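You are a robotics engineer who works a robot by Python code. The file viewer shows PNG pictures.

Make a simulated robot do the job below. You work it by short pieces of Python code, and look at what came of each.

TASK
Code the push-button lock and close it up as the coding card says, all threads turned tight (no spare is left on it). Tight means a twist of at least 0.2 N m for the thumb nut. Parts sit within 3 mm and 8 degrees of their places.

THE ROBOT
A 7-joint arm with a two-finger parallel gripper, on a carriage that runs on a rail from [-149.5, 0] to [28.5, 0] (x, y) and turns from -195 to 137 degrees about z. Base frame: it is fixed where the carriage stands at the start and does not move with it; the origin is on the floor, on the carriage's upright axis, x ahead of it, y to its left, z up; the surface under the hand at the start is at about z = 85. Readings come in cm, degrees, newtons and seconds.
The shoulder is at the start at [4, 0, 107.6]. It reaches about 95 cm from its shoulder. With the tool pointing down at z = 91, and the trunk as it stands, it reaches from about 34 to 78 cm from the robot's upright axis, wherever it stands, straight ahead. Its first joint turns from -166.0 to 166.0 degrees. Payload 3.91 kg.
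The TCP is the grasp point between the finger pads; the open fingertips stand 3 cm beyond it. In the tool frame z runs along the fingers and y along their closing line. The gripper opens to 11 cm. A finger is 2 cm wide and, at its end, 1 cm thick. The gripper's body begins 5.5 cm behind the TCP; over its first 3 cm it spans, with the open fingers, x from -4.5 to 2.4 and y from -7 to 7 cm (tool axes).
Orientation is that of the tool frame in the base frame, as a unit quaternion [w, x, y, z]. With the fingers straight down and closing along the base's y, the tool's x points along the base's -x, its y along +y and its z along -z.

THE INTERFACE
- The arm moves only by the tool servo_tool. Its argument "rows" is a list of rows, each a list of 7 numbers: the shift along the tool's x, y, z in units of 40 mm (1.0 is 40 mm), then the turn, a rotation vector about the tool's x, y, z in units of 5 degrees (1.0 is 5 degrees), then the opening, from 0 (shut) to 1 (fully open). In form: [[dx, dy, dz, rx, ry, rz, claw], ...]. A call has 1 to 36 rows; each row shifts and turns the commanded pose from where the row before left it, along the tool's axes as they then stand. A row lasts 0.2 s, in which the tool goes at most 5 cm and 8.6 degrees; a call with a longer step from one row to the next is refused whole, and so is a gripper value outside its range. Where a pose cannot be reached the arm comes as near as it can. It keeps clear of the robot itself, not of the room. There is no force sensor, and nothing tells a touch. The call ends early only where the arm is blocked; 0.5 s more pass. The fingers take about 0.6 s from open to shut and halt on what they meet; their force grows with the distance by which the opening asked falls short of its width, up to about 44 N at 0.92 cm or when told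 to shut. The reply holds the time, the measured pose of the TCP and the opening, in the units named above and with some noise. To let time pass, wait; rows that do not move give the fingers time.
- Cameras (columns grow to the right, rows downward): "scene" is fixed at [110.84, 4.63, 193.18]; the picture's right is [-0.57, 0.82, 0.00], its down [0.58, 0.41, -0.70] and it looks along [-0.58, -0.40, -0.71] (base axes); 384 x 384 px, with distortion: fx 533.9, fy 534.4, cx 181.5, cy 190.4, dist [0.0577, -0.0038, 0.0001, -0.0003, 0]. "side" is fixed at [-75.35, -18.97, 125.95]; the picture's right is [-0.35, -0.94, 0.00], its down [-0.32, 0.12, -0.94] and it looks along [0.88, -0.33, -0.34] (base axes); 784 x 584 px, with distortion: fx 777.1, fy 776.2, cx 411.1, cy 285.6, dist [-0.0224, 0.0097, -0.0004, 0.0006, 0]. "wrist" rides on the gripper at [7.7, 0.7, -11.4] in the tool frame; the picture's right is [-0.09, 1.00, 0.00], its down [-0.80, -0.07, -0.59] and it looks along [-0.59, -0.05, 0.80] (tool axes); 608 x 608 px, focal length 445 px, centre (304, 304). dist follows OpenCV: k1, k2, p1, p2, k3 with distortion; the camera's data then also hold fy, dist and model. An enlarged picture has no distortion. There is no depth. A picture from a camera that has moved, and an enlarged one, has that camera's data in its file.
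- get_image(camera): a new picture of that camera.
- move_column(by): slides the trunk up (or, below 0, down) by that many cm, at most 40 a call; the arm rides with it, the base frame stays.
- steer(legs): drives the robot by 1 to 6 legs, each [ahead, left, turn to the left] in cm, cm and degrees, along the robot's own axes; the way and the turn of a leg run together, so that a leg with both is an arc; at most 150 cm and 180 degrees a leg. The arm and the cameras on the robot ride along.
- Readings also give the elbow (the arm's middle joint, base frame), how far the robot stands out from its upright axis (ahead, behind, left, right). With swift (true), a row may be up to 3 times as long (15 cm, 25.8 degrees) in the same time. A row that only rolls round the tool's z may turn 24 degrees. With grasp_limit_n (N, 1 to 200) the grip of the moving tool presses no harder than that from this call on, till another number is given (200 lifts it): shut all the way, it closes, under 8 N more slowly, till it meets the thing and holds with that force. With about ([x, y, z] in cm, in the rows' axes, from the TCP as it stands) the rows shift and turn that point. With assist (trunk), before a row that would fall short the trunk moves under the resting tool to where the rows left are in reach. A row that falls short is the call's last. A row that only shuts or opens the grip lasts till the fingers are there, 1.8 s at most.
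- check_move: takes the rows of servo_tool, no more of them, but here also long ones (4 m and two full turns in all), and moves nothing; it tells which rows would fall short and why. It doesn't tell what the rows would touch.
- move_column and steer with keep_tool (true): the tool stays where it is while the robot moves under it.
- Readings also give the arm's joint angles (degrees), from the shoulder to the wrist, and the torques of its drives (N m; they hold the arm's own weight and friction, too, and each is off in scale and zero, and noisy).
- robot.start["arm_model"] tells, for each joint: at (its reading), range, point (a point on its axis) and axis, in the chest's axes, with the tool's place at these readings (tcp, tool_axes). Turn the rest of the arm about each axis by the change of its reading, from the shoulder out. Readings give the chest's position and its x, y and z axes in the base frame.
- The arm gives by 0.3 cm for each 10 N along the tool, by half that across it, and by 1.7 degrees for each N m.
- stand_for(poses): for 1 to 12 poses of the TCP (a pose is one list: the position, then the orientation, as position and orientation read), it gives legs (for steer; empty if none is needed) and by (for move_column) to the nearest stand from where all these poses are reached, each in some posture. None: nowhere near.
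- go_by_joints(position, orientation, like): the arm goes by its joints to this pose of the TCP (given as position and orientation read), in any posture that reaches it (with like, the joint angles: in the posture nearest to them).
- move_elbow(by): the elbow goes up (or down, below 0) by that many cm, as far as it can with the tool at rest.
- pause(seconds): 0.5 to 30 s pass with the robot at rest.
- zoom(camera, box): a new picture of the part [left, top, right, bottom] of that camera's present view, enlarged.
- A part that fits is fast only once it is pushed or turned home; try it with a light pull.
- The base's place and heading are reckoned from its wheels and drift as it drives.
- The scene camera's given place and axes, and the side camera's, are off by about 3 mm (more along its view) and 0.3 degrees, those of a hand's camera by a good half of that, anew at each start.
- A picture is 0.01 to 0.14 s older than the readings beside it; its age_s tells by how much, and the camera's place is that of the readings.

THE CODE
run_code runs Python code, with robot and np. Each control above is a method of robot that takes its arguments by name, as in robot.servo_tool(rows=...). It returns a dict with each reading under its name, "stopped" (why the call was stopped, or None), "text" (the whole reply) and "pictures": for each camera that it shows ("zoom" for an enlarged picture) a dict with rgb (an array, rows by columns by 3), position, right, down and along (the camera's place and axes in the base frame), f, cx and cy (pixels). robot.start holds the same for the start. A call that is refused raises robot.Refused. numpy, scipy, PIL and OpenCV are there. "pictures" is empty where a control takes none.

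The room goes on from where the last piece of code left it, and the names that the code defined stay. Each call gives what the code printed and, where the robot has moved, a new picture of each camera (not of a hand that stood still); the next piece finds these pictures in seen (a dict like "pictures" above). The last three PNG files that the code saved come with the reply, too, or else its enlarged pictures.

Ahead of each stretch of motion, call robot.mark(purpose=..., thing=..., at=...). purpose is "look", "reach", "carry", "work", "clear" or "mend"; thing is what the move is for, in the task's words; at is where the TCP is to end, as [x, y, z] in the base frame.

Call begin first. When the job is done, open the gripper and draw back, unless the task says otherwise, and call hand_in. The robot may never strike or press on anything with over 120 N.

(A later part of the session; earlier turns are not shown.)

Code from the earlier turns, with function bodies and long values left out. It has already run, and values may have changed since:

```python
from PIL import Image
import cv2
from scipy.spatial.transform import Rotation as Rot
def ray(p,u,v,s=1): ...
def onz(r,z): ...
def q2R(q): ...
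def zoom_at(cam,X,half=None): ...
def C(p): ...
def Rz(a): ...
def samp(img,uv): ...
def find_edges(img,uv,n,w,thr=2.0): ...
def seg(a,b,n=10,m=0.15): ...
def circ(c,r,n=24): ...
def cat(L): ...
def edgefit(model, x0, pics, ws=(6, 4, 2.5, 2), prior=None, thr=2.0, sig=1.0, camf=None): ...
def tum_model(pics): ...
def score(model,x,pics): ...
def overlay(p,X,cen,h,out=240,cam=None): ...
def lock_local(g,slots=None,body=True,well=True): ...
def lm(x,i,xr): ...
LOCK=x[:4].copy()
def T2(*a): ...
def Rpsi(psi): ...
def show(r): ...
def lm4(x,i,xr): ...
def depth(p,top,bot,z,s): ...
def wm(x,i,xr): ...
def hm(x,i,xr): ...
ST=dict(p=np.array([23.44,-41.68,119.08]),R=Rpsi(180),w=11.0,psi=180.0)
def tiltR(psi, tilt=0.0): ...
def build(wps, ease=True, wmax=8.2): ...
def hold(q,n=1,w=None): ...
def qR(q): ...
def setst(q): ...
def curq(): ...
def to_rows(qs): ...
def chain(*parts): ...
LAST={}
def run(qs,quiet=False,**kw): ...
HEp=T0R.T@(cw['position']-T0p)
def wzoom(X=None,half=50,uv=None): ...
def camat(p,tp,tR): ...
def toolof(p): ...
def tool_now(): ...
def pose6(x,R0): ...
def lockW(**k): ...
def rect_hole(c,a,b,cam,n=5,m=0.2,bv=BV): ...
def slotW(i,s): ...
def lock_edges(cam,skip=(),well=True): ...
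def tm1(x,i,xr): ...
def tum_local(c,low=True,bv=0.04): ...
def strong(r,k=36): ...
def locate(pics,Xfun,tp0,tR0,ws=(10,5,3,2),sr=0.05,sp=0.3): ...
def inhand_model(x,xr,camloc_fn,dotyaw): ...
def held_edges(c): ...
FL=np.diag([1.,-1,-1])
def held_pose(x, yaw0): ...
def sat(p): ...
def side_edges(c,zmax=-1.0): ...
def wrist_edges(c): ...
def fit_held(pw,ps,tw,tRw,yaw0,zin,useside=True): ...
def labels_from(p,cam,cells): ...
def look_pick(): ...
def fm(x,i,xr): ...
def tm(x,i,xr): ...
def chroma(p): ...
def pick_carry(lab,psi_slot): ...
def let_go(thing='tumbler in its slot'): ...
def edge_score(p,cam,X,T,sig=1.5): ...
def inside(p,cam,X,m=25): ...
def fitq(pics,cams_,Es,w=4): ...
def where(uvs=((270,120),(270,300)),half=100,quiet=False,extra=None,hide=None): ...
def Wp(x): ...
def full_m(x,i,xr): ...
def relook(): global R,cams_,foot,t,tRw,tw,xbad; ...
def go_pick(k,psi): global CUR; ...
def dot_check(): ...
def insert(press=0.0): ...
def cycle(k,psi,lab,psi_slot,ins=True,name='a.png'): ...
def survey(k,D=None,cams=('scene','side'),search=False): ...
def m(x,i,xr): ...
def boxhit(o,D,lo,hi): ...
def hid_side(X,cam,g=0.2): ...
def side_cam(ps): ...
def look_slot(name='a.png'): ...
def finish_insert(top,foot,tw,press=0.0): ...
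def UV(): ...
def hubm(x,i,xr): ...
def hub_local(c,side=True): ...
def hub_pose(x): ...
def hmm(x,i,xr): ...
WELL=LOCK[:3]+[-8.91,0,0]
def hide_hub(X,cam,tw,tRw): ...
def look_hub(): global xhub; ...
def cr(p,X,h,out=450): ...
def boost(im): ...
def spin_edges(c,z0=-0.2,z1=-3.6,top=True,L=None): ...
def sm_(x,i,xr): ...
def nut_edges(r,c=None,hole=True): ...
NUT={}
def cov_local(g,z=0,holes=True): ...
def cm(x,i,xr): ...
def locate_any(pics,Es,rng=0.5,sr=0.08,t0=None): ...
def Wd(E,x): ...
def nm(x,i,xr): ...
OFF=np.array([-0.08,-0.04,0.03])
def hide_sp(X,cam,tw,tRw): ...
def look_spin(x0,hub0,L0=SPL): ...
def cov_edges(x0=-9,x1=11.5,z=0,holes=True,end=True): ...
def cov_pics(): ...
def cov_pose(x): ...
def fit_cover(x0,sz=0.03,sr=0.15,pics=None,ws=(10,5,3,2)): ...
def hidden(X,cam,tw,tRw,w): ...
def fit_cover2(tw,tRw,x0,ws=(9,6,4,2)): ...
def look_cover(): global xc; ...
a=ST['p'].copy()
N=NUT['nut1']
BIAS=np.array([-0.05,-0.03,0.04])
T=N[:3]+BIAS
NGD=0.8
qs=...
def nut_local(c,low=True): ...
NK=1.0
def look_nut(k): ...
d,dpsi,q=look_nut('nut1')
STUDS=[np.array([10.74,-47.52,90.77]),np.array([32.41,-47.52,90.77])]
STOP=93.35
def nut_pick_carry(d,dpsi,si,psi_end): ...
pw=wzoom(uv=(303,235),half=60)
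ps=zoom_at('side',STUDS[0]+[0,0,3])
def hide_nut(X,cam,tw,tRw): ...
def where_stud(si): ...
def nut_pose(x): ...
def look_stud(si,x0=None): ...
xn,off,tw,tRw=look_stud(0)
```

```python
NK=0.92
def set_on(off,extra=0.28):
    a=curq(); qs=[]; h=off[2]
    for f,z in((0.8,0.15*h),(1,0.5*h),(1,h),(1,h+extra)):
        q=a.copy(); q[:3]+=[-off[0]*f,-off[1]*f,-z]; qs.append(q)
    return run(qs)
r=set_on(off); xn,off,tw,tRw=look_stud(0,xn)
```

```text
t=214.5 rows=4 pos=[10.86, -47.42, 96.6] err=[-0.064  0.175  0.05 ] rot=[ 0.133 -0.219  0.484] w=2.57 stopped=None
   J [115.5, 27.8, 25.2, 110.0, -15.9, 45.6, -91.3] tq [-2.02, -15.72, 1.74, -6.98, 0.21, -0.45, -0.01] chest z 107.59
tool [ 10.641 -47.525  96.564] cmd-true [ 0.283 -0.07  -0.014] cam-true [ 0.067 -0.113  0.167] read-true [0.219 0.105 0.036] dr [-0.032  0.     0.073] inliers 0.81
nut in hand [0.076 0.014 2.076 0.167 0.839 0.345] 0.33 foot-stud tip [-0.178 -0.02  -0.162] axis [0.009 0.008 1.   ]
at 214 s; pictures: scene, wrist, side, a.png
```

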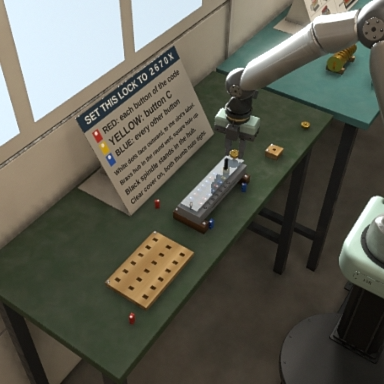

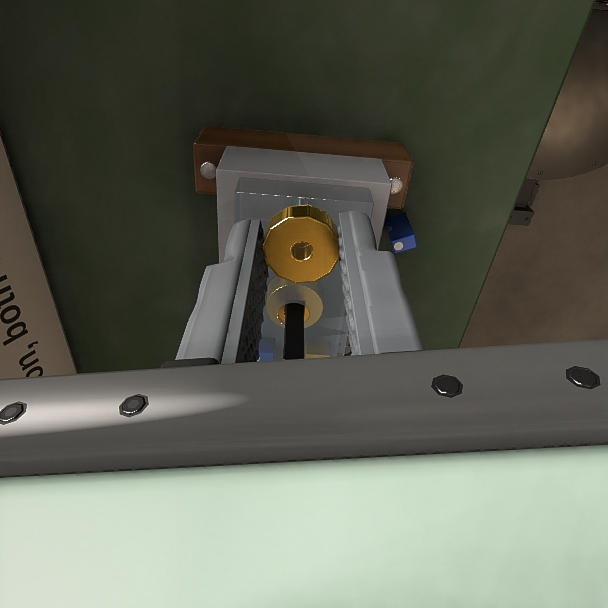

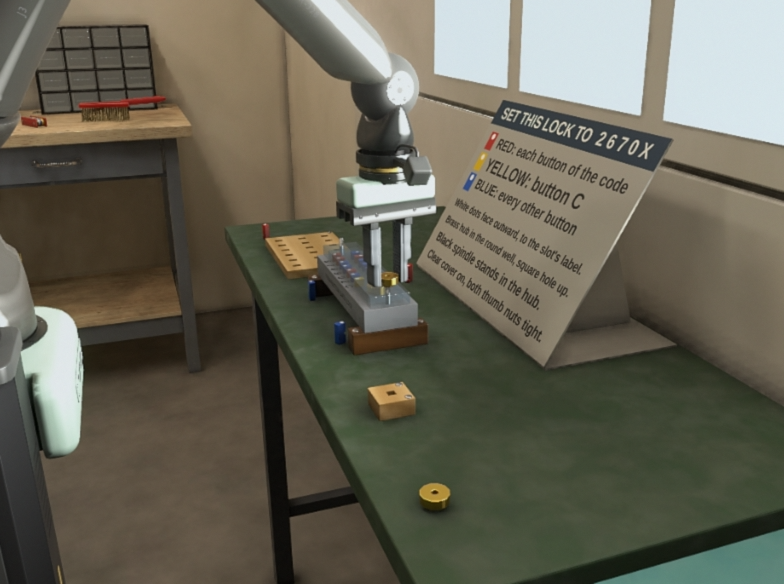

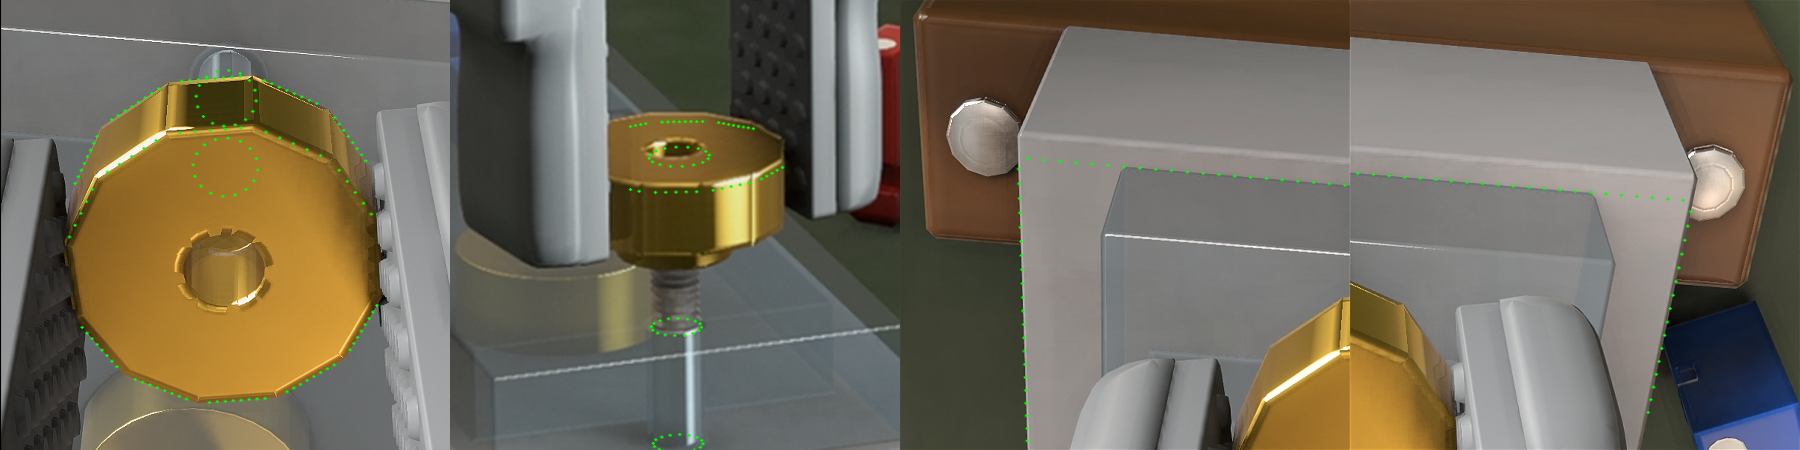

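```python
def where_stud(si,t0=None):
    if si==1: 
        tw,tRw,pics,E=where(((240,120),(370,130),(300,130)),half=80,hide=hide_nut); return tw,tRw,pics,E
    pics=[wzoom(uv=(240,190),half=50),wzoom(uv=(365,195),half=50),wzoom(uv=(303,190),half=50),wzoom(uv=(295,305),half=50)]
    tp,tR=toolof(pics[0]); t0=0.4*(ST['p']-BIAS)+0.25*(tp-OFF)+0.35*np.array(LAST['r']['position']); cam=t0+tR@HEp
    xa=LOCK[0]-14.7; y0=LOCK[1]; z=LOCK[2]; xcv=STUDS[0][0]-0.98
    X,T=circ(STUDS[0],0.3,30); k=X[:,0]<STUDS[0][0]-0.05; Xh,Th=circ(WELL+[0,0,1.02],1.29,50)
    X,T=cat([seg((xa,y0-3.4,z),(xa,y0+3.4,z),40,0),seg((xa,y0-3.4,z-2.98),(xa,y0+3.4,z-2.98),40,0),seg((xcv,y0-2.4,z+1.49),(xcv,y0+2.4,z+1.49),20,0),(X[k],T[k])]+[seg((xa+.1,y0+s*3.49,z),(xa+4,y0+s*3.49,z),30,0) for s in(1,-1)])
    ok=~hidden(X,cam,t0,tR,2.6)&~hide_nut(X,cam,t0,tR); E=(X[ok],T[ok])
    k=(Xh[:,0]<WELL[0]+0.2)&(np.abs(Xh[:,1]-WELL[1])<1.0)&~hide_nut(Xh,cam,t0,tR); E=cat([E,(Xh[k],Th[k])])
    tw,tRw,q=locate_any(pics,[E]*4,rng=0.2,t0=t0); return tw,tRw,pics,E
xn,off,tw,tRw=look_stud(0)
```

```text
tool [ 10.919 -47.528  96.563] cmd-true [ 0.005 -0.067 -0.013] cam-true [-0.211 -0.11   0.167] read-true [-0.059  0.108  0.037] dr [-0.009  0.316  0.016] inliers 0.84
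nut in hand [0.071 0.012 2.09  0.158 0.566 0.326] 0.28 foot-stud tip [ 0.093 -0.021 -0.177] axis [0.01  0.006 1.   ]
at 214 s; pictures: a.png
```

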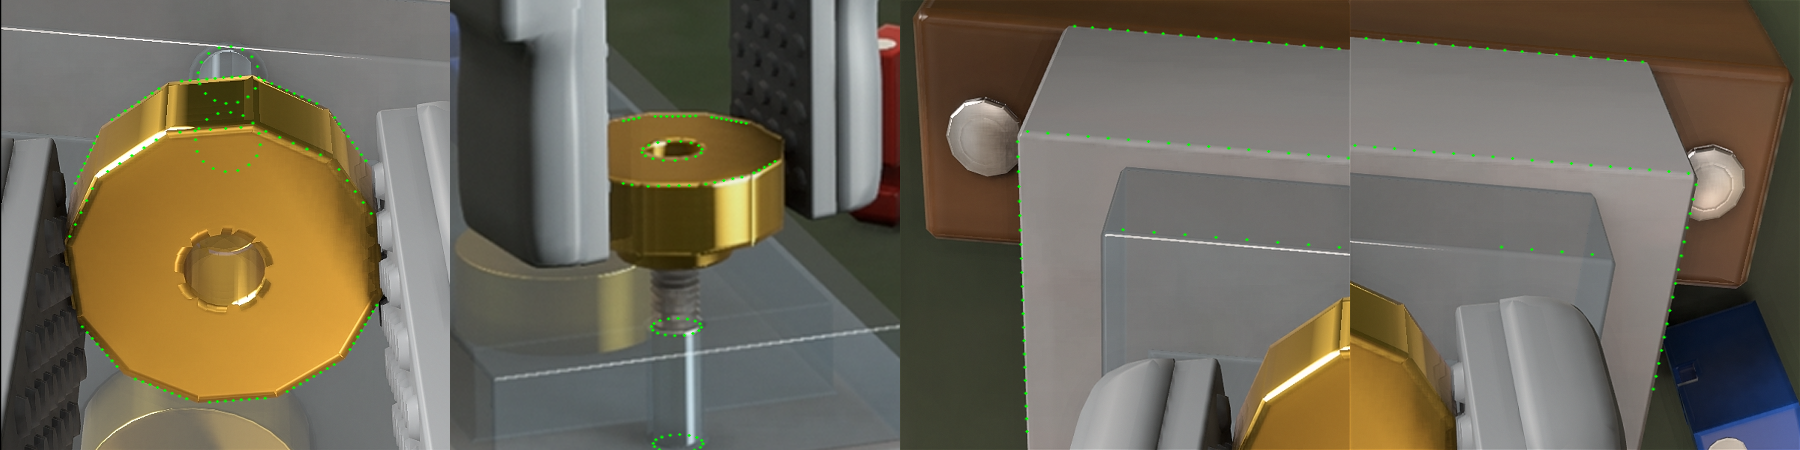

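```python
robot.mark(purpose='work',thing='thumb nut: start it on the stud',at=[float(v) for v in ST['p']+[-0.1,0.02,-0.15]])
a=curq(); q1=a.copy(); q1[:3]+=[-0.1,0.02,0.0]; q2=q1.copy(); q2[2]-=0.17
r=run([q1,q2]); xn,off,tw,tRw=look_stud(0,xn)
```

```text
t=215.3 rows=2 pos=[10.8, -47.52, 96.24] err=[-0.024  0.055 -0.14 ] rot=[ 0.009 -0.114  0.598] w=2.57 stopped=None
   J [115.3, 27.9, 25.0, 110.3, -16.0, 45.2, -91.2] tq [-0.79, -15.95, 0.94, -6.12, 0.07, -0.16, -0.13] chest z 107.59
tool [ 10.932 -47.514  96.338] cmd-true [-0.108 -0.061  0.041] cam-true [-0.294 -0.026  0.146] read-true [-0.132 -0.006 -0.098] dr [ 0.006  0.328 -0.04 ] inliers 0.88
nut in hand [0.069 0.011 2.091 0.116 0.561 0.355] 0.28 foot-stud tip [ 0.103 -0.004 -0.403] axis [0.011 0.005 1.   ]
at 215 s; pictures: scene, wrist, side, a.png
```

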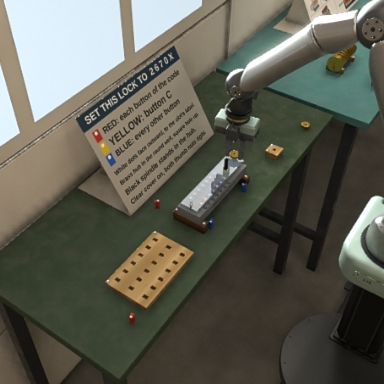

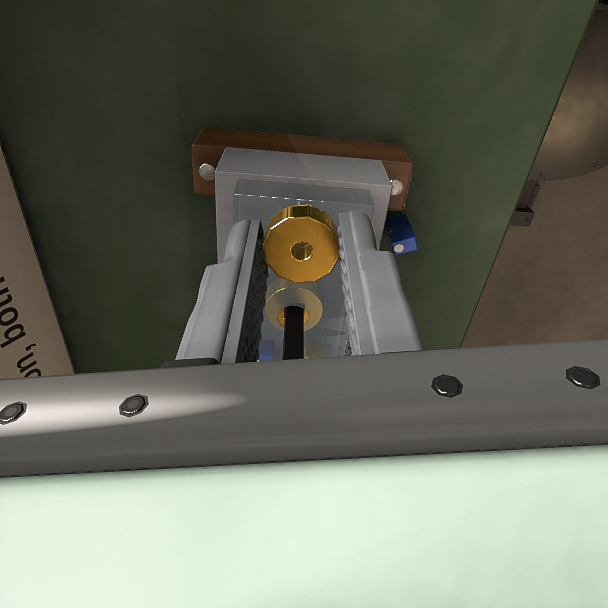

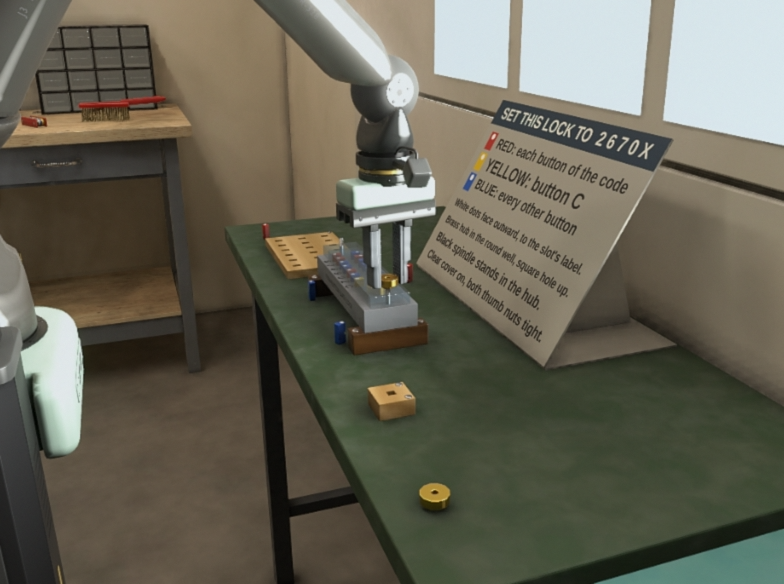

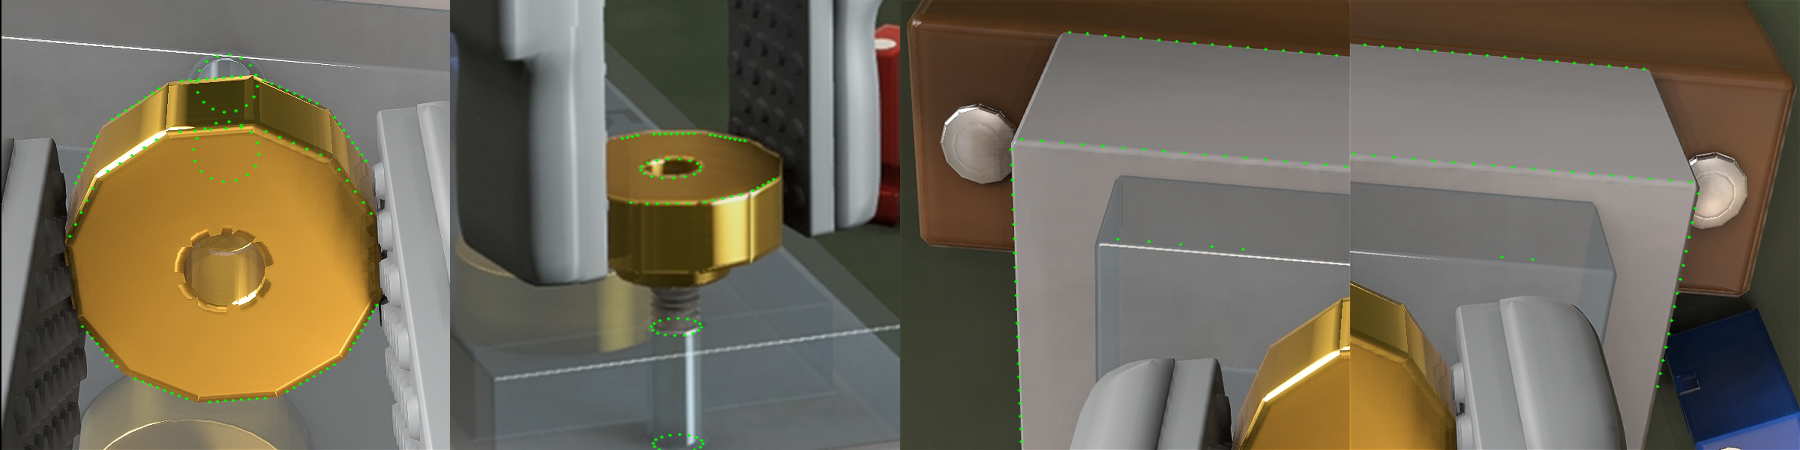

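```python
a=curq(); q1=a.copy(); q1[:3]+=[-0.05,0.0,-0.12]; q2=q1.copy(); q2[2]-=0.18
r=run([q1,q2]); xn,off,tw,tRw=look_stud(0,xn)
```

```text
t=215.9 rows=2 pos=[10.71, -47.51, 96.0] err=[-0.064  0.065 -0.08 ] rot=[ 0.019 -0.228  0.598] w=2.58 stopped=None
   J [115.3, 28.2, 24.9, 110.3, -16.1, 44.9, -91.2] tq [-1.31, -15.7, 1.37, -6.03, -0.11, -0.26, -0.02] chest z 107.59
tool [ 10.857 -47.515  96.085] cmd-true [-0.083 -0.06  -0.006] cam-true [-0.282 -0.061  0.118] read-true [-0.147  0.005 -0.085] dr [-0.006  0.442 -0.008] inliers 0.91
nut in hand [0.063 0.011 2.118 0.235 0.415 0.247] 0.21 foot-stud tip [ 0.04  -0.004 -0.682] axis [0.008 0.006 1.   ]
at 216 s; pictures: scene, wrist, side, a.png
```

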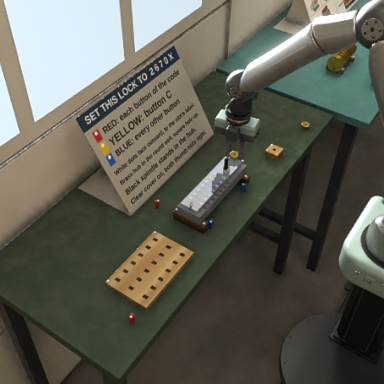

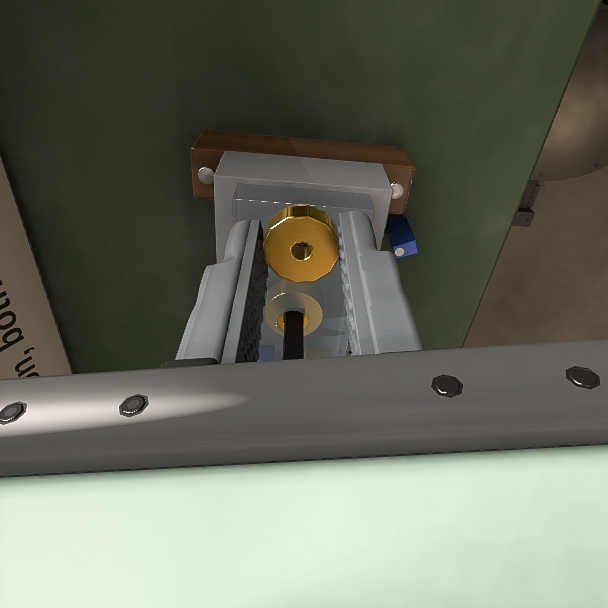

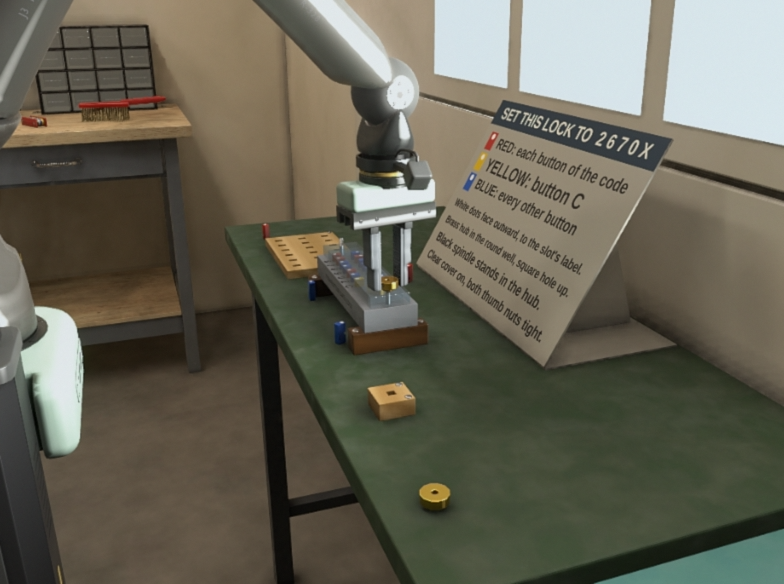

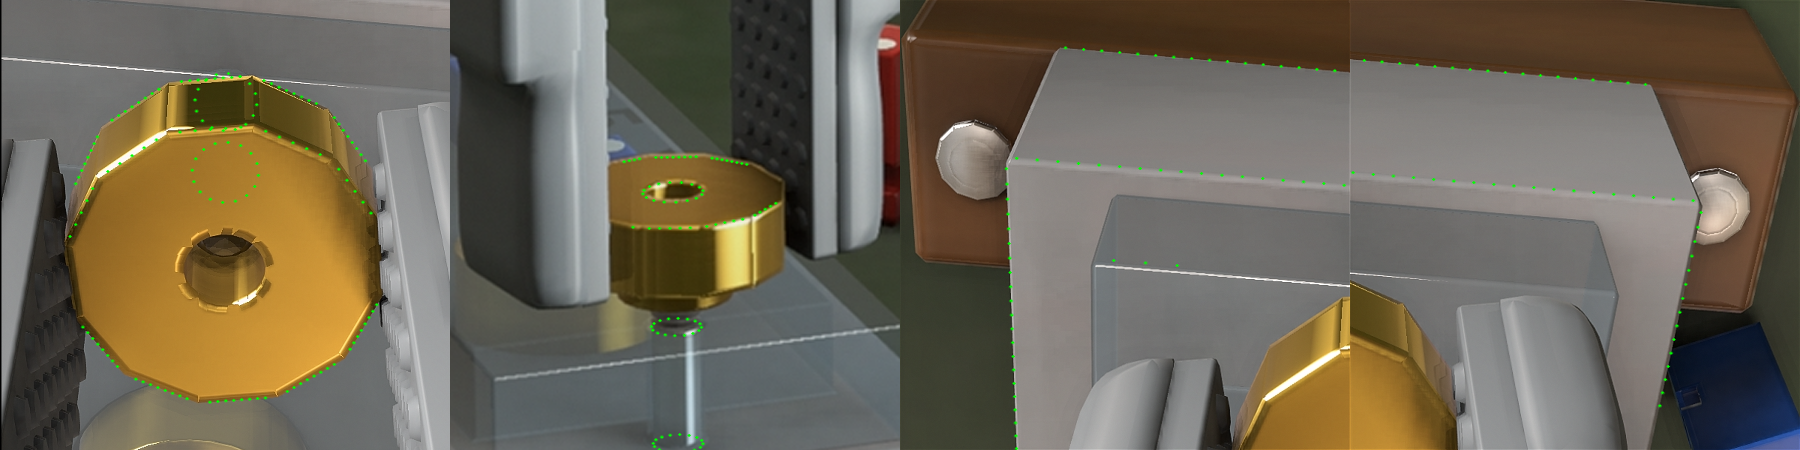

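```python
a=curq(); q1=a.copy(); q1[:3]+=[-0.03,0.0,-0.2]
r=run([q1]); xn,off,tw,tRw=look_stud(0,xn)
```

```text
t=216.3 rows=1 pos=[10.71, -47.51, 96.0] err=[-0.034  0.065  0.12 ] rot=[-0.095 -0.238  0.598] w=2.57 stopped=None
   J [115.3, 28.2, 24.9, 110.3, -16.1, 44.9, -91.2] tq [-0.96, -13.24, 0.72, -5.09, -0.1, -0.29, -0.12] chest z 107.6
tool [ 10.857 -47.516  96.085] cmd-true [-0.113 -0.059 -0.205] cam-true [-0.282 -0.06   0.119] read-true [-0.147  0.006 -0.085] dr [-0.006  0.443 -0.011] inliers 0.9
nut in hand [0.064 0.011 2.116 0.167 0.434 0.262] 0.22 foot-stud tip [ 0.039 -0.004 -0.681] axis [0.008 0.005 1.   ]
at 216 s; pictures: scene, wrist, side, a.png
```

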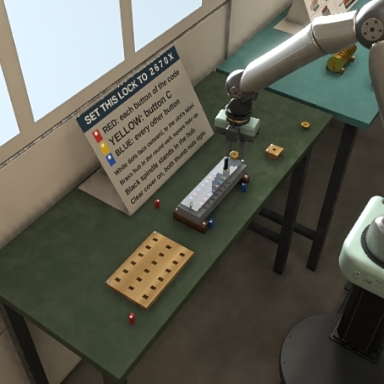

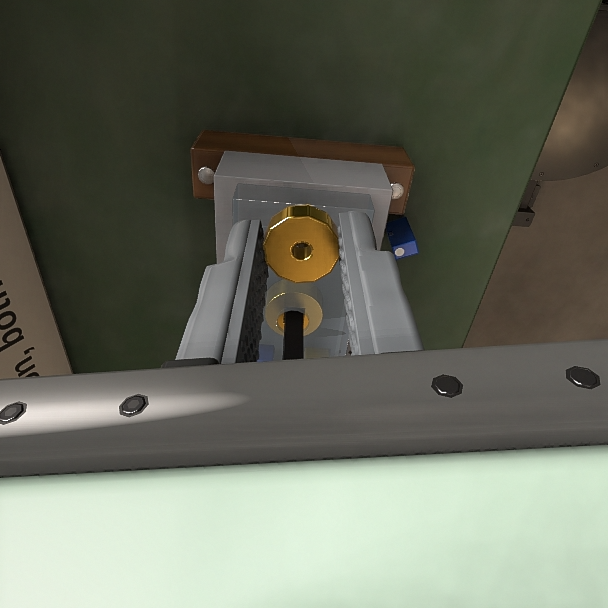

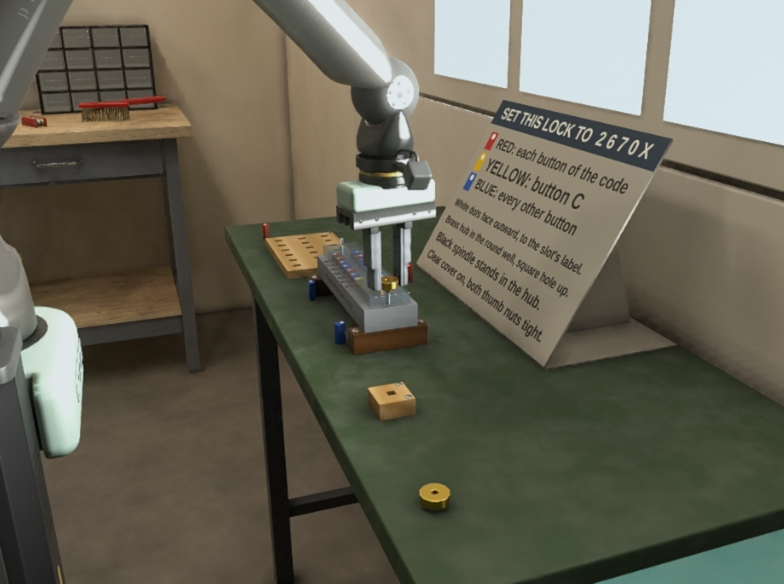

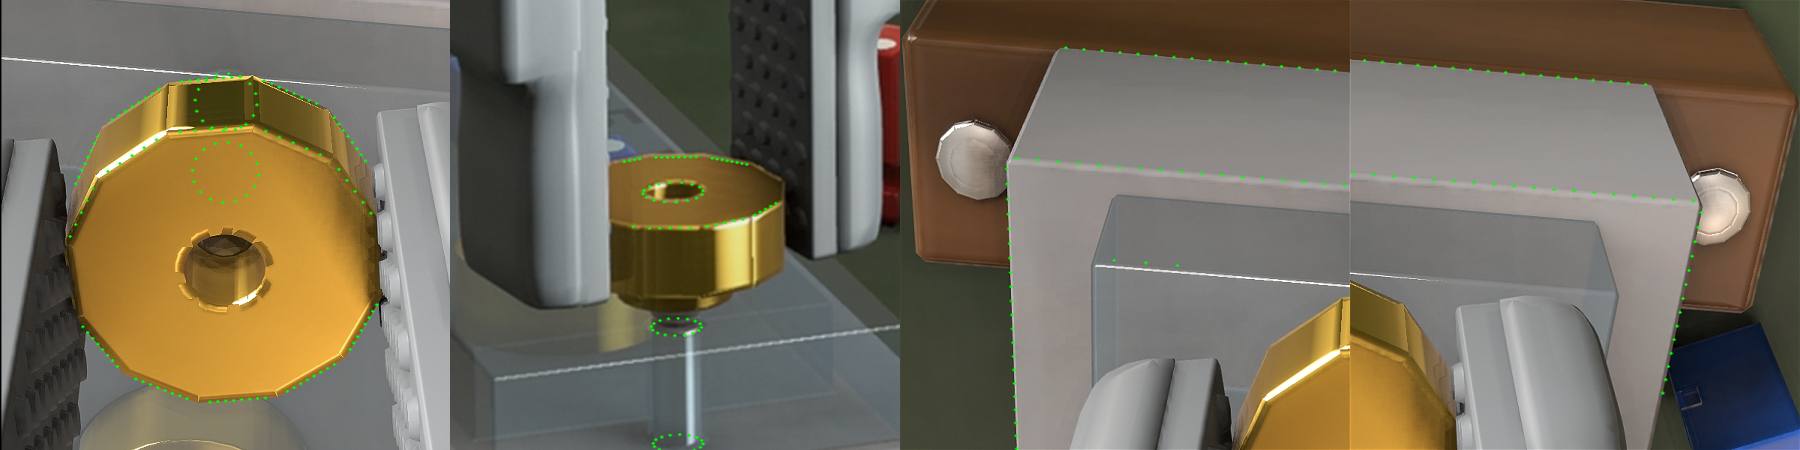

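```python
print([l for l in r['text'].split('\n') if 'allow' in l])
def turn_about(deg,offt,dz=0.0,step=8.2):
    a=curq(); A=a[:3]+qR(a)@offt; n=int(np.ceil(abs(deg)/step)); qs=[]
    for j in range(1,n+1):
        q=a.copy(); q[3]+=deg*j/n; q[:3]=A-qR(q)@offt+[0,0,dz*j/n]; qs.append(q)
    return qs
def nut_z(si,z0):
    ps=zoom_at('side',STUDS[si]+[0,0,3]); cs_=side_cam(ps)[0]; tp,tR=tool_now(); tw=np.r_[STUDS[si][:2],z0+2.1]
    def m(x,i,xr):
        X,T=cat([circ((0,0,0),1.32,60),circ((0,0,0),0.36,20)]); Xw=X+np.r_[STUDS[si][:2],xr[0]]; k=~hidden(Xw,cs_['position'],tw,tR,LAST['r']['gripper_width']) ; k[0]=True
        return X[k]+np.r_[STUDS[si][0],x[1],x[0]],T[k]
    x0=max([np.array([z,STUDS[si][1]]) for z in np.arange(z0-0.5,z0+0.2,0.02)],key=lambda x:edge_score(ps,cs_,*m(x,0,x)).mean())
    x,e,n,_=edgefit(m,x0,[ps],ws=(3,2,2),camf=lambda x,i:cs_)
    Image.fromarray(overlay(ps,m(x,0,x)[0],STUDS[si]+[0,0,2.6],130,600,cs_)).save('a.png'); print('nut top',x.round(3),'gap to cover',round(x[0]-1.3-92.27,3),'n',n); return x[0]
z0=nut_z(0,93.97)
qs=turn_about(-270,np.array([0.06,0.01,0]),-0.04); print(robot.check_move(rows=to_rows(qs))['text'])
robot.mark(purpose='work',thing='thumb nut: screw it down',at=[float(v) for v in qs[-1][:3]])
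r=run(qs); print([l for l in r['text'].split('\n') if 'allow' in l]); z1_=nut_z(0,z0)
```

```text
["joints allow a turn about the tool's z of: [330.0, -100.0]"]
nut top [ 94.014 -47.519] gap to cover 0.444 n 51
every row is in reach
t=223.3 rows=33 pos=[10.62, -47.43, 96.06] err=[-0.063  0.084  0.22 ] rot=[ 0.087 -0.074  0.317] w=2.57 stopped=None
   J [64.9, 31.4, -38.4, 110.4, 26.3, 47.2, 142.9] tq [-1.17, -14.69, -3.17, -6.31, 0.23, -0.5, -0.09] chest z 107.58
["joints allow a turn about the tool's z of: [60.0, -360.0]"]
nut top [ 93.915 -47.503] gap to cover 0.345 n 20
at 223 s; pictures: scene, wrist, side, a.png
```

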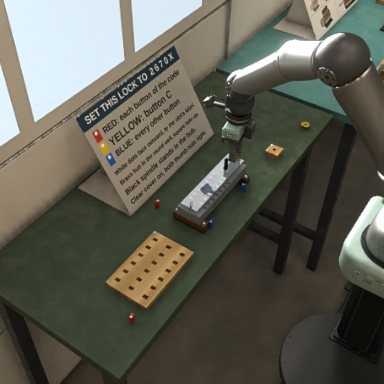

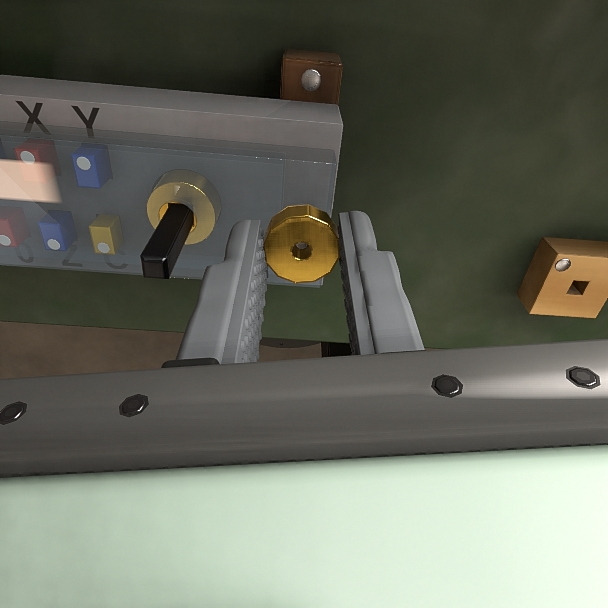

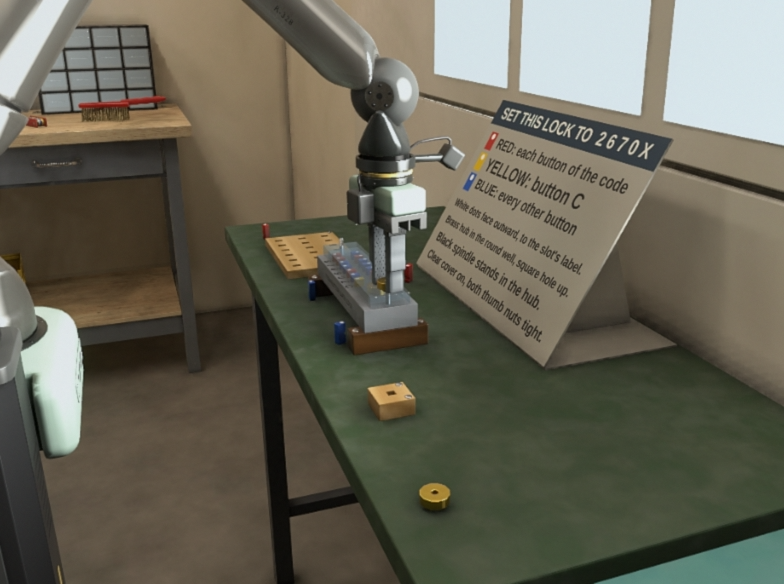

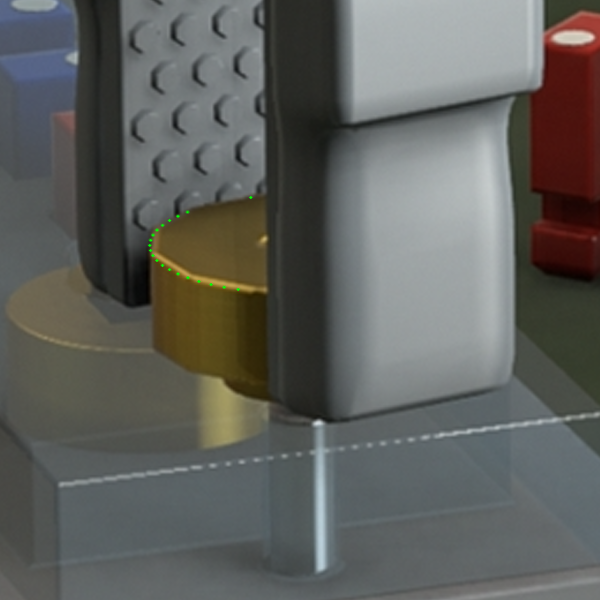

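```python
def roll(deg,step=23.5):
    a=curq(); n=int(np.ceil(abs(deg)/step)); w=np.ones(n) if n<4 else np.r_[0.55,np.ones(n-1),0.55]
    qs=[]
    for f in np.cumsum(w)/w.sum():
        q=a.copy(); q[3]+=deg*f; qs.append(q)
    return qs
def seq(*fs):
    sv=dict(ST); qs=[]
    for f in fs: qs+=f(); setst(qs[-1])
    ST.update(sv); return qs
def wind_back(deg,to=None):
    def sh():
        q=curq()
        if to is not None: q[:3]=to; return [q]
        return []
    return run(seq(lambda:hold(curq(),1,3.3),lambda:(sh() or [])+[] if False else roll_from(sh(),deg),lambda:hold(curq(),1,0.0)))
def roll_from(pre,deg):
    if pre: setst(pre[-1])
    return pre+roll(deg)
robot.mark(purpose='work',thing='thumb nut: screw it down',at=[10.74,-47.52,95.8])
r=wind_back(330,np.array([10.68,-47.57,95.82]))
r=run(roll(-330)); z=nut_z(0,93.85)
```

```text
t=228.6 rows=19 pos=[10.7, -47.52, 95.78] err=[ 0.02  0.05 -0.04] rot=[0.029 0.16  0.296] w=2.57 stopped=None
   J [125.7, 31.7, 38.6, 110.3, -26.7, 47.2, -142.2] tq [-0.66, -15.77, 1.72, -5.58, -0.16, -0.07, -0.05] chest z 107.53
t=232.6 rows=16 pos=[10.73, -47.51, 95.72] err=[ 0.05  0.06 -0.1 ] rot=[ 0.087 -0.074  0.478] w=2.57 stopped=None
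   J [64.8, 31.9, -38.6, 110.2, 26.7, 47.3, 142.5] tq [-0.53, -16.9, -4.27, -6.96, -0.01, 0.0, -0.13] chest z 107.55
nut top [ 93.825 -47.5  ] gap to cover 0.255 n 20
at 233 s; pictures: scene, wrist, side, a.png
```

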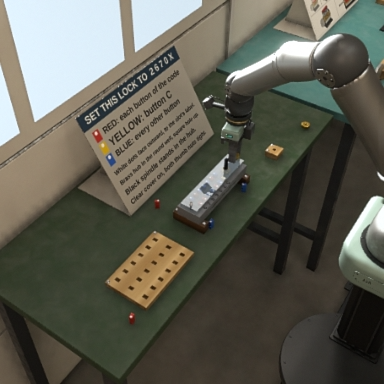

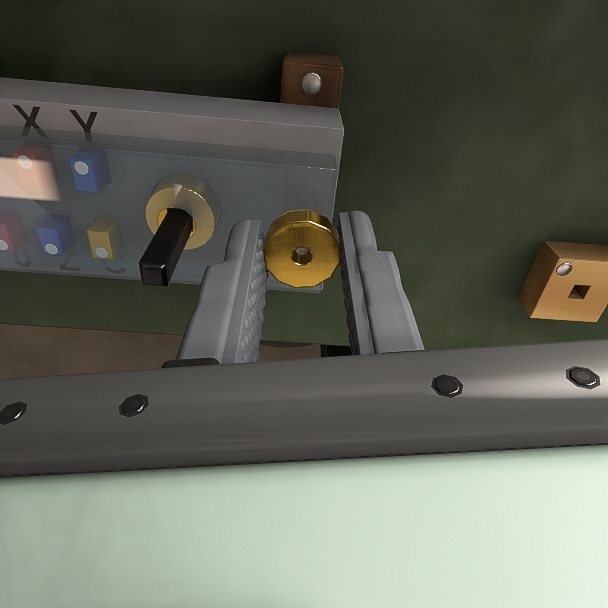

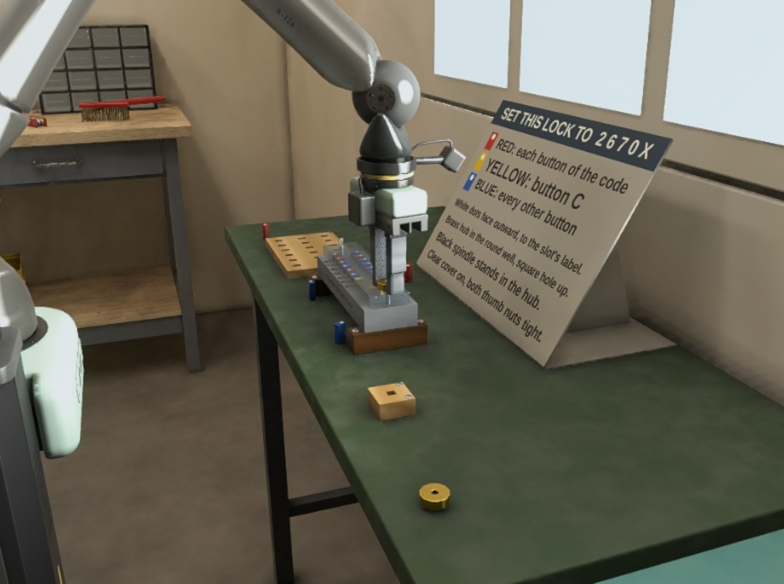

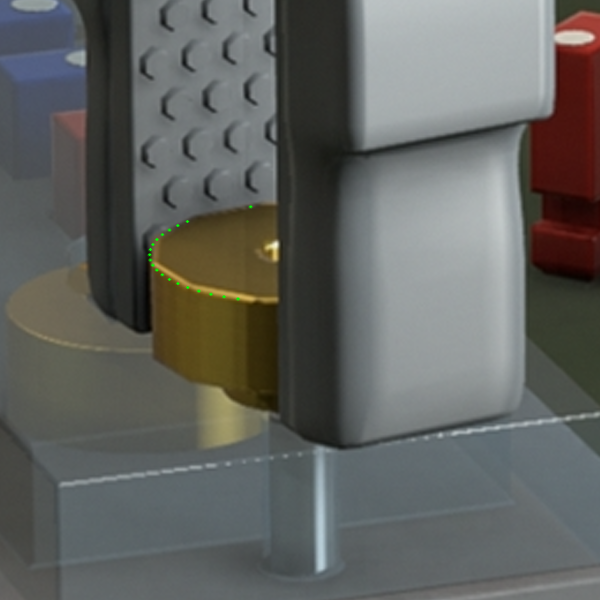

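```python
r=wind_back(330); r=run(roll(-330)); z=nut_z(0,z-0.05)
assert z-93.57>0.13
r=wind_back(330); r=run(roll(-270)); z=nut_z(0,z-0.05)
```

```text
t=238.3 rows=18 pos=[10.64, -47.63, 95.91] err=[-0.04 -0.06  0.09] rot=[0.   0.   0.39] w=2.57 stopped=None
   J [125.9, 31.7, 38.7, 110.4, -26.6, 47.1, -142.4] tq [-1.19, -13.72, 1.7, -6.3, -0.18, -0.12, -0.04] chest z 107.55
t=242.2 rows=16 pos=[10.65, -47.46, 95.9] err=[-0.03  0.11  0.08] rot=[-0.323 -0.027 -0.006] w=2.57 stopped=None
   J [65.1, 31.4, -38.1, 110.6, 26.4, 46.6, 143.1] tq [-0.27, -15.59, -4.26, -6.31, -0.12, -0.2, -0.07] chest z 107.53
nut top [ 93.731 -47.507] gap to cover 0.161 n 20
t=247.3 rows=18 pos=[10.66, -47.45, 95.94] err=[-0.02  0.12  0.12] rot=[-0.094 -0.065  0.39 ] w=2.57 stopped=None
   J [126.2, 31.8, 39.1, 110.5, -27.0, 46.9, -142.1] tq [-0.58, -14.97, 2.23, -6.19, -0.13, 0.02, -0.12] chest z 107.58
t=250.3 rows=13 pos=[10.64, -47.46, 95.87] err=[-0.04  0.11  0.05] rot=[-0.226  0.041  0.218] w=2.57 stopped=None
   J [75.1, 28.5, -25.0, 110.5, 16.6, 44.4, 91.2] tq [-1.71, -15.48, -2.55, -7.69, 0.34, -0.33, -0.03] chest z 107.56
nut top [ 93.665 -47.466] gap to cover 0.095 n 59
at 250 s; pictures: scene, wrist, side, a.png
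```

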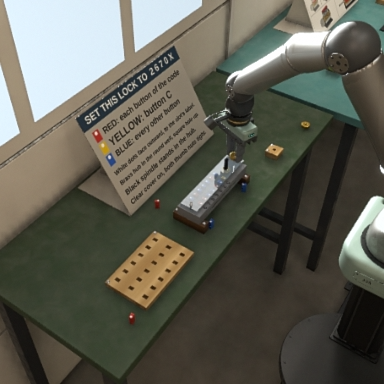

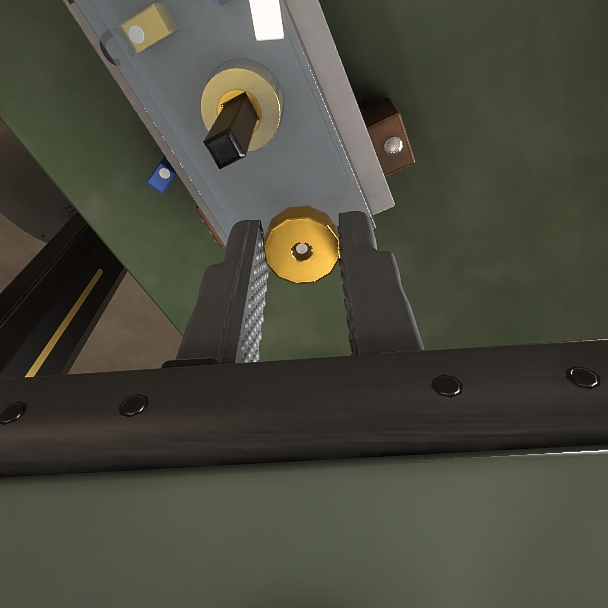

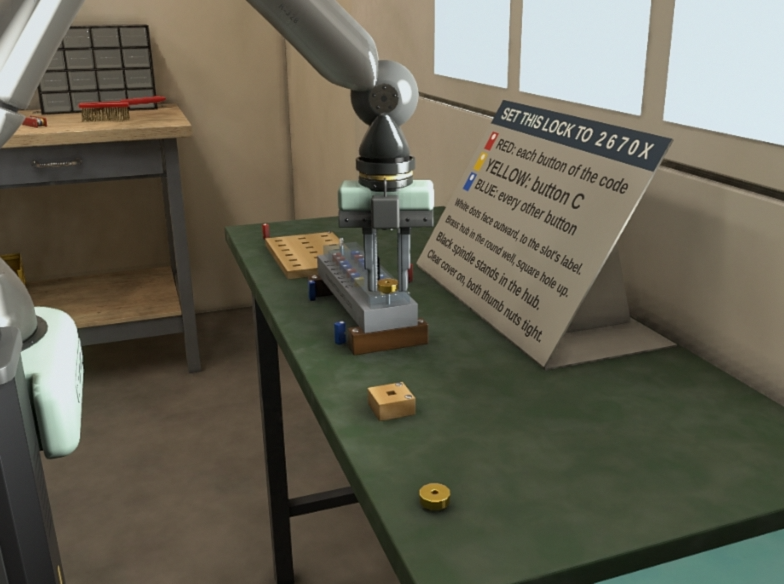

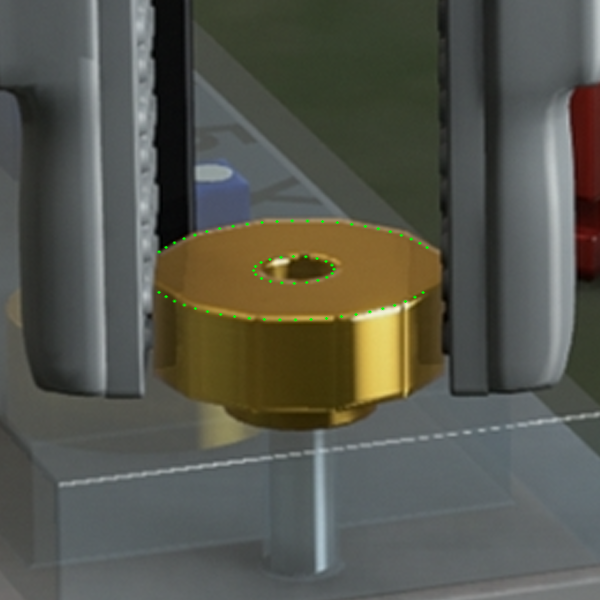

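```python
def nut_yaw():
    pw=wzoom(uv=(303,243),half=55); c0=camat(pw,np.zeros(3),np.eye(3))
    def m(x,i,xr):
        X,T=nut_edges(1.335,hole=False); k=np.abs((X@Rz(-xr[2]).T)[:,1])<1.1; t,R=nut_pose(np.r_[x[0],x[1],x[3],0,0,x[2]]); return X[k]@R.T+t,T[k]@R.T
    x0=max([np.array([a,0.01,y,z]) for a in np.arange(-.3,.31,.03) for y in range(-15,15,3) for z in(2.0,2.2)],key=lambda x:edge_score(pw,c0,*m(x,0,x)).mean())
    x,e,n,_=edgefit(m,x0,[pw],ws=(5,3,2),camf=lambda x,i:c0,prior=lambda x:strong([(x[3]-2.15)/0.1])); return x
def step(deg,st=23.5):
    r=run(roll(deg,st),quiet=True); er=Rot.from_matrix(q2R(r['orientation'])@ST['R'].T).as_rotvec(degrees=True)[2]; y=nut_yaw()
    print('psi',round(ST['psi'],1),'J7',r['joint angles'][6],'tq7',r['joint torques'][6],'lag',round(er,2),'w',r['gripper_width'],'nut yaw in hand',round(y[2],1)); return r['joint torques'][6],er,y[2]
def tight(t): return abs(t[0]+0.08)>0.15 or abs(t[2])>4
t=step(-60); assert not tight(t)
r=wind_back(330); t=step(-180); z=nut_z(0,z-0.05)
while not tight(t) and ST['psi']>-100: t=step(-45)
z=nut_z(0,z)
```

```text
psi -80.5 J7 142.5 tq7 -0.11 lag 0.64 w 2.57 nut yaw in hand -1.0
t=257.5 rows=18 pos=[10.62, -47.37, 95.95] err=[-0.06  0.2   0.13] rot=[0.094 0.065 0.39 ] w=2.57 stopped=None
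   J [125.6, 31.4, 38.4, 110.4, -26.4, 47.2, -142.5] tq [-0.82, -13.95, 1.51, -5.76, -0.16, -0.05, -0.05] chest z 107.51
psi 69.5 J7 13.5 tq7 0.02 lag 0.14 w 2.57 nut yaw in hand -1.4
nut top [ 93.625 -47.522] gap to cover 0.055 n 14
psi 24.5 J7 51.9 tq7 -0.03 lag 0.57 w 2.58 nut yaw in hand 2.6
psi -20.5 J7 91.1 tq7 0.05 lag 0.58 w 2.59 nut yaw in hand -11.0
nut top [ 93.586 -47.476] gap to cover 0.016 n 63
at 261 s; pictures: scene, wrist, side, a.png
```

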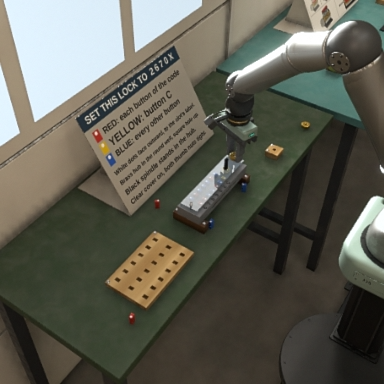

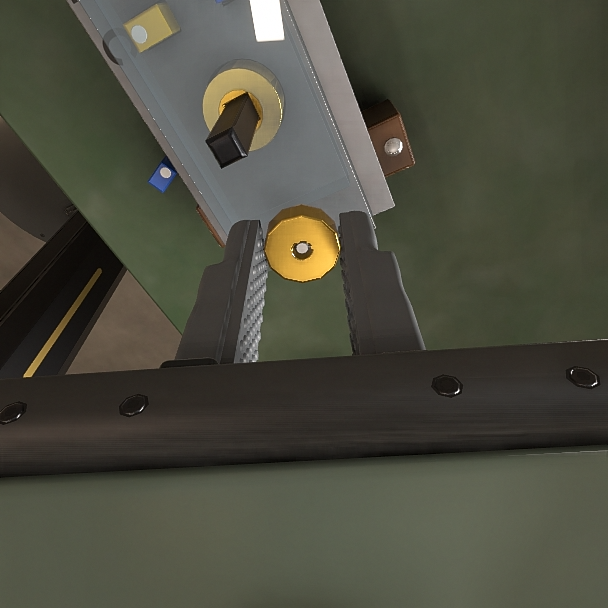

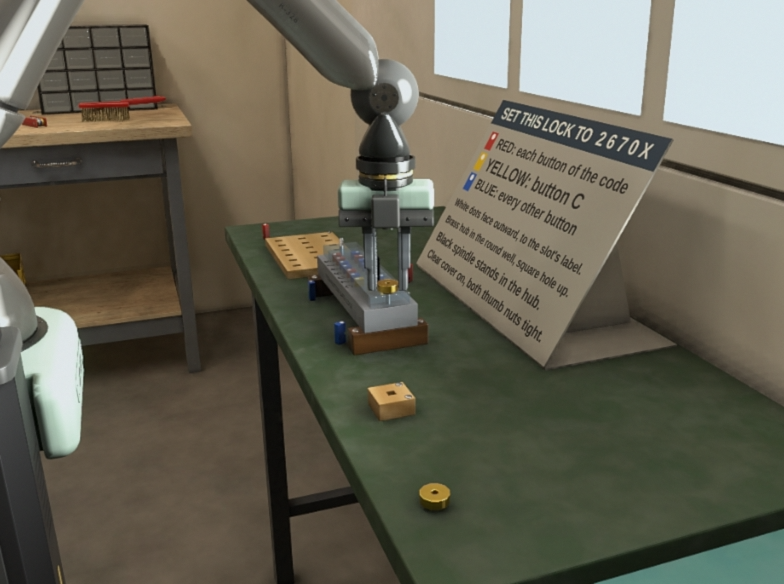

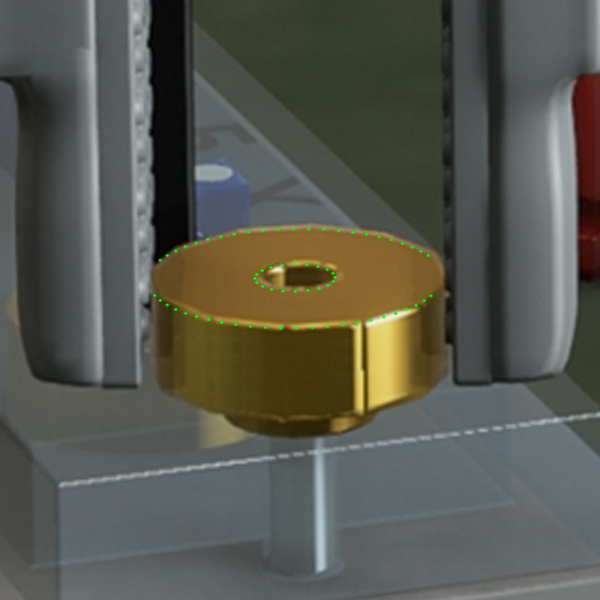

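```python
def regrip(dpsi,z):
    q=curq(); q[7]=3.3; q1=q.copy(); q1[2]=z; q1[3]+=dpsi/2; q2=q1.copy(); q2[3]+=dpsi/2; q3=q2.copy(); q3[7]=0
    return run([q,q1,q2,q3] if abs(dpsi)<16 else [q]+roll_from([q1*[1,1,1,0,1,1,1,1]+np.r_[0,0,0,q[3],0,0,0,0]],dpsi)+[q3],grasp_limit_n=44)
robot.mark(purpose='work',thing='thumb nut: turn it tight',at=[10.74,-47.52,95.65])
r=regrip(11,95.63); print(nut_yaw()); base=r['joint torques'][6]
for j in range(5):
    t=step(-8)
    if t[0]+0.08>0.4 or abs(t[2])>6: break
```

```text
t=263.1 rows=4 pos=[10.56, -47.52, 95.41] err=[-0.12  0.05 -0.22] rot=[-0.009 -0.114  0.325] w=2.5 stopped=None
   J [77.7, 28.1, -21.9, 110.5, 14.8, 44.1, 81.5] tq [-0.1, -16.38, -2.19, -5.11, 0.04, 0.01, -0.1] chest z 107.66
[-0.037  0.002 -0.793  2.345]
psi -17.5 J7 87.5 tq7 0.29 lag 1.29 w 2.5 nut yaw in hand -1.5
psi -25.5 J7 94.2 tq7 0.4 lag 1.37 w 2.51 nut yaw in hand -4.0
at 264 s; pictures: scene, wrist, side, 810_zoom.png, 812_zoom.png, 814_zoom.png
```

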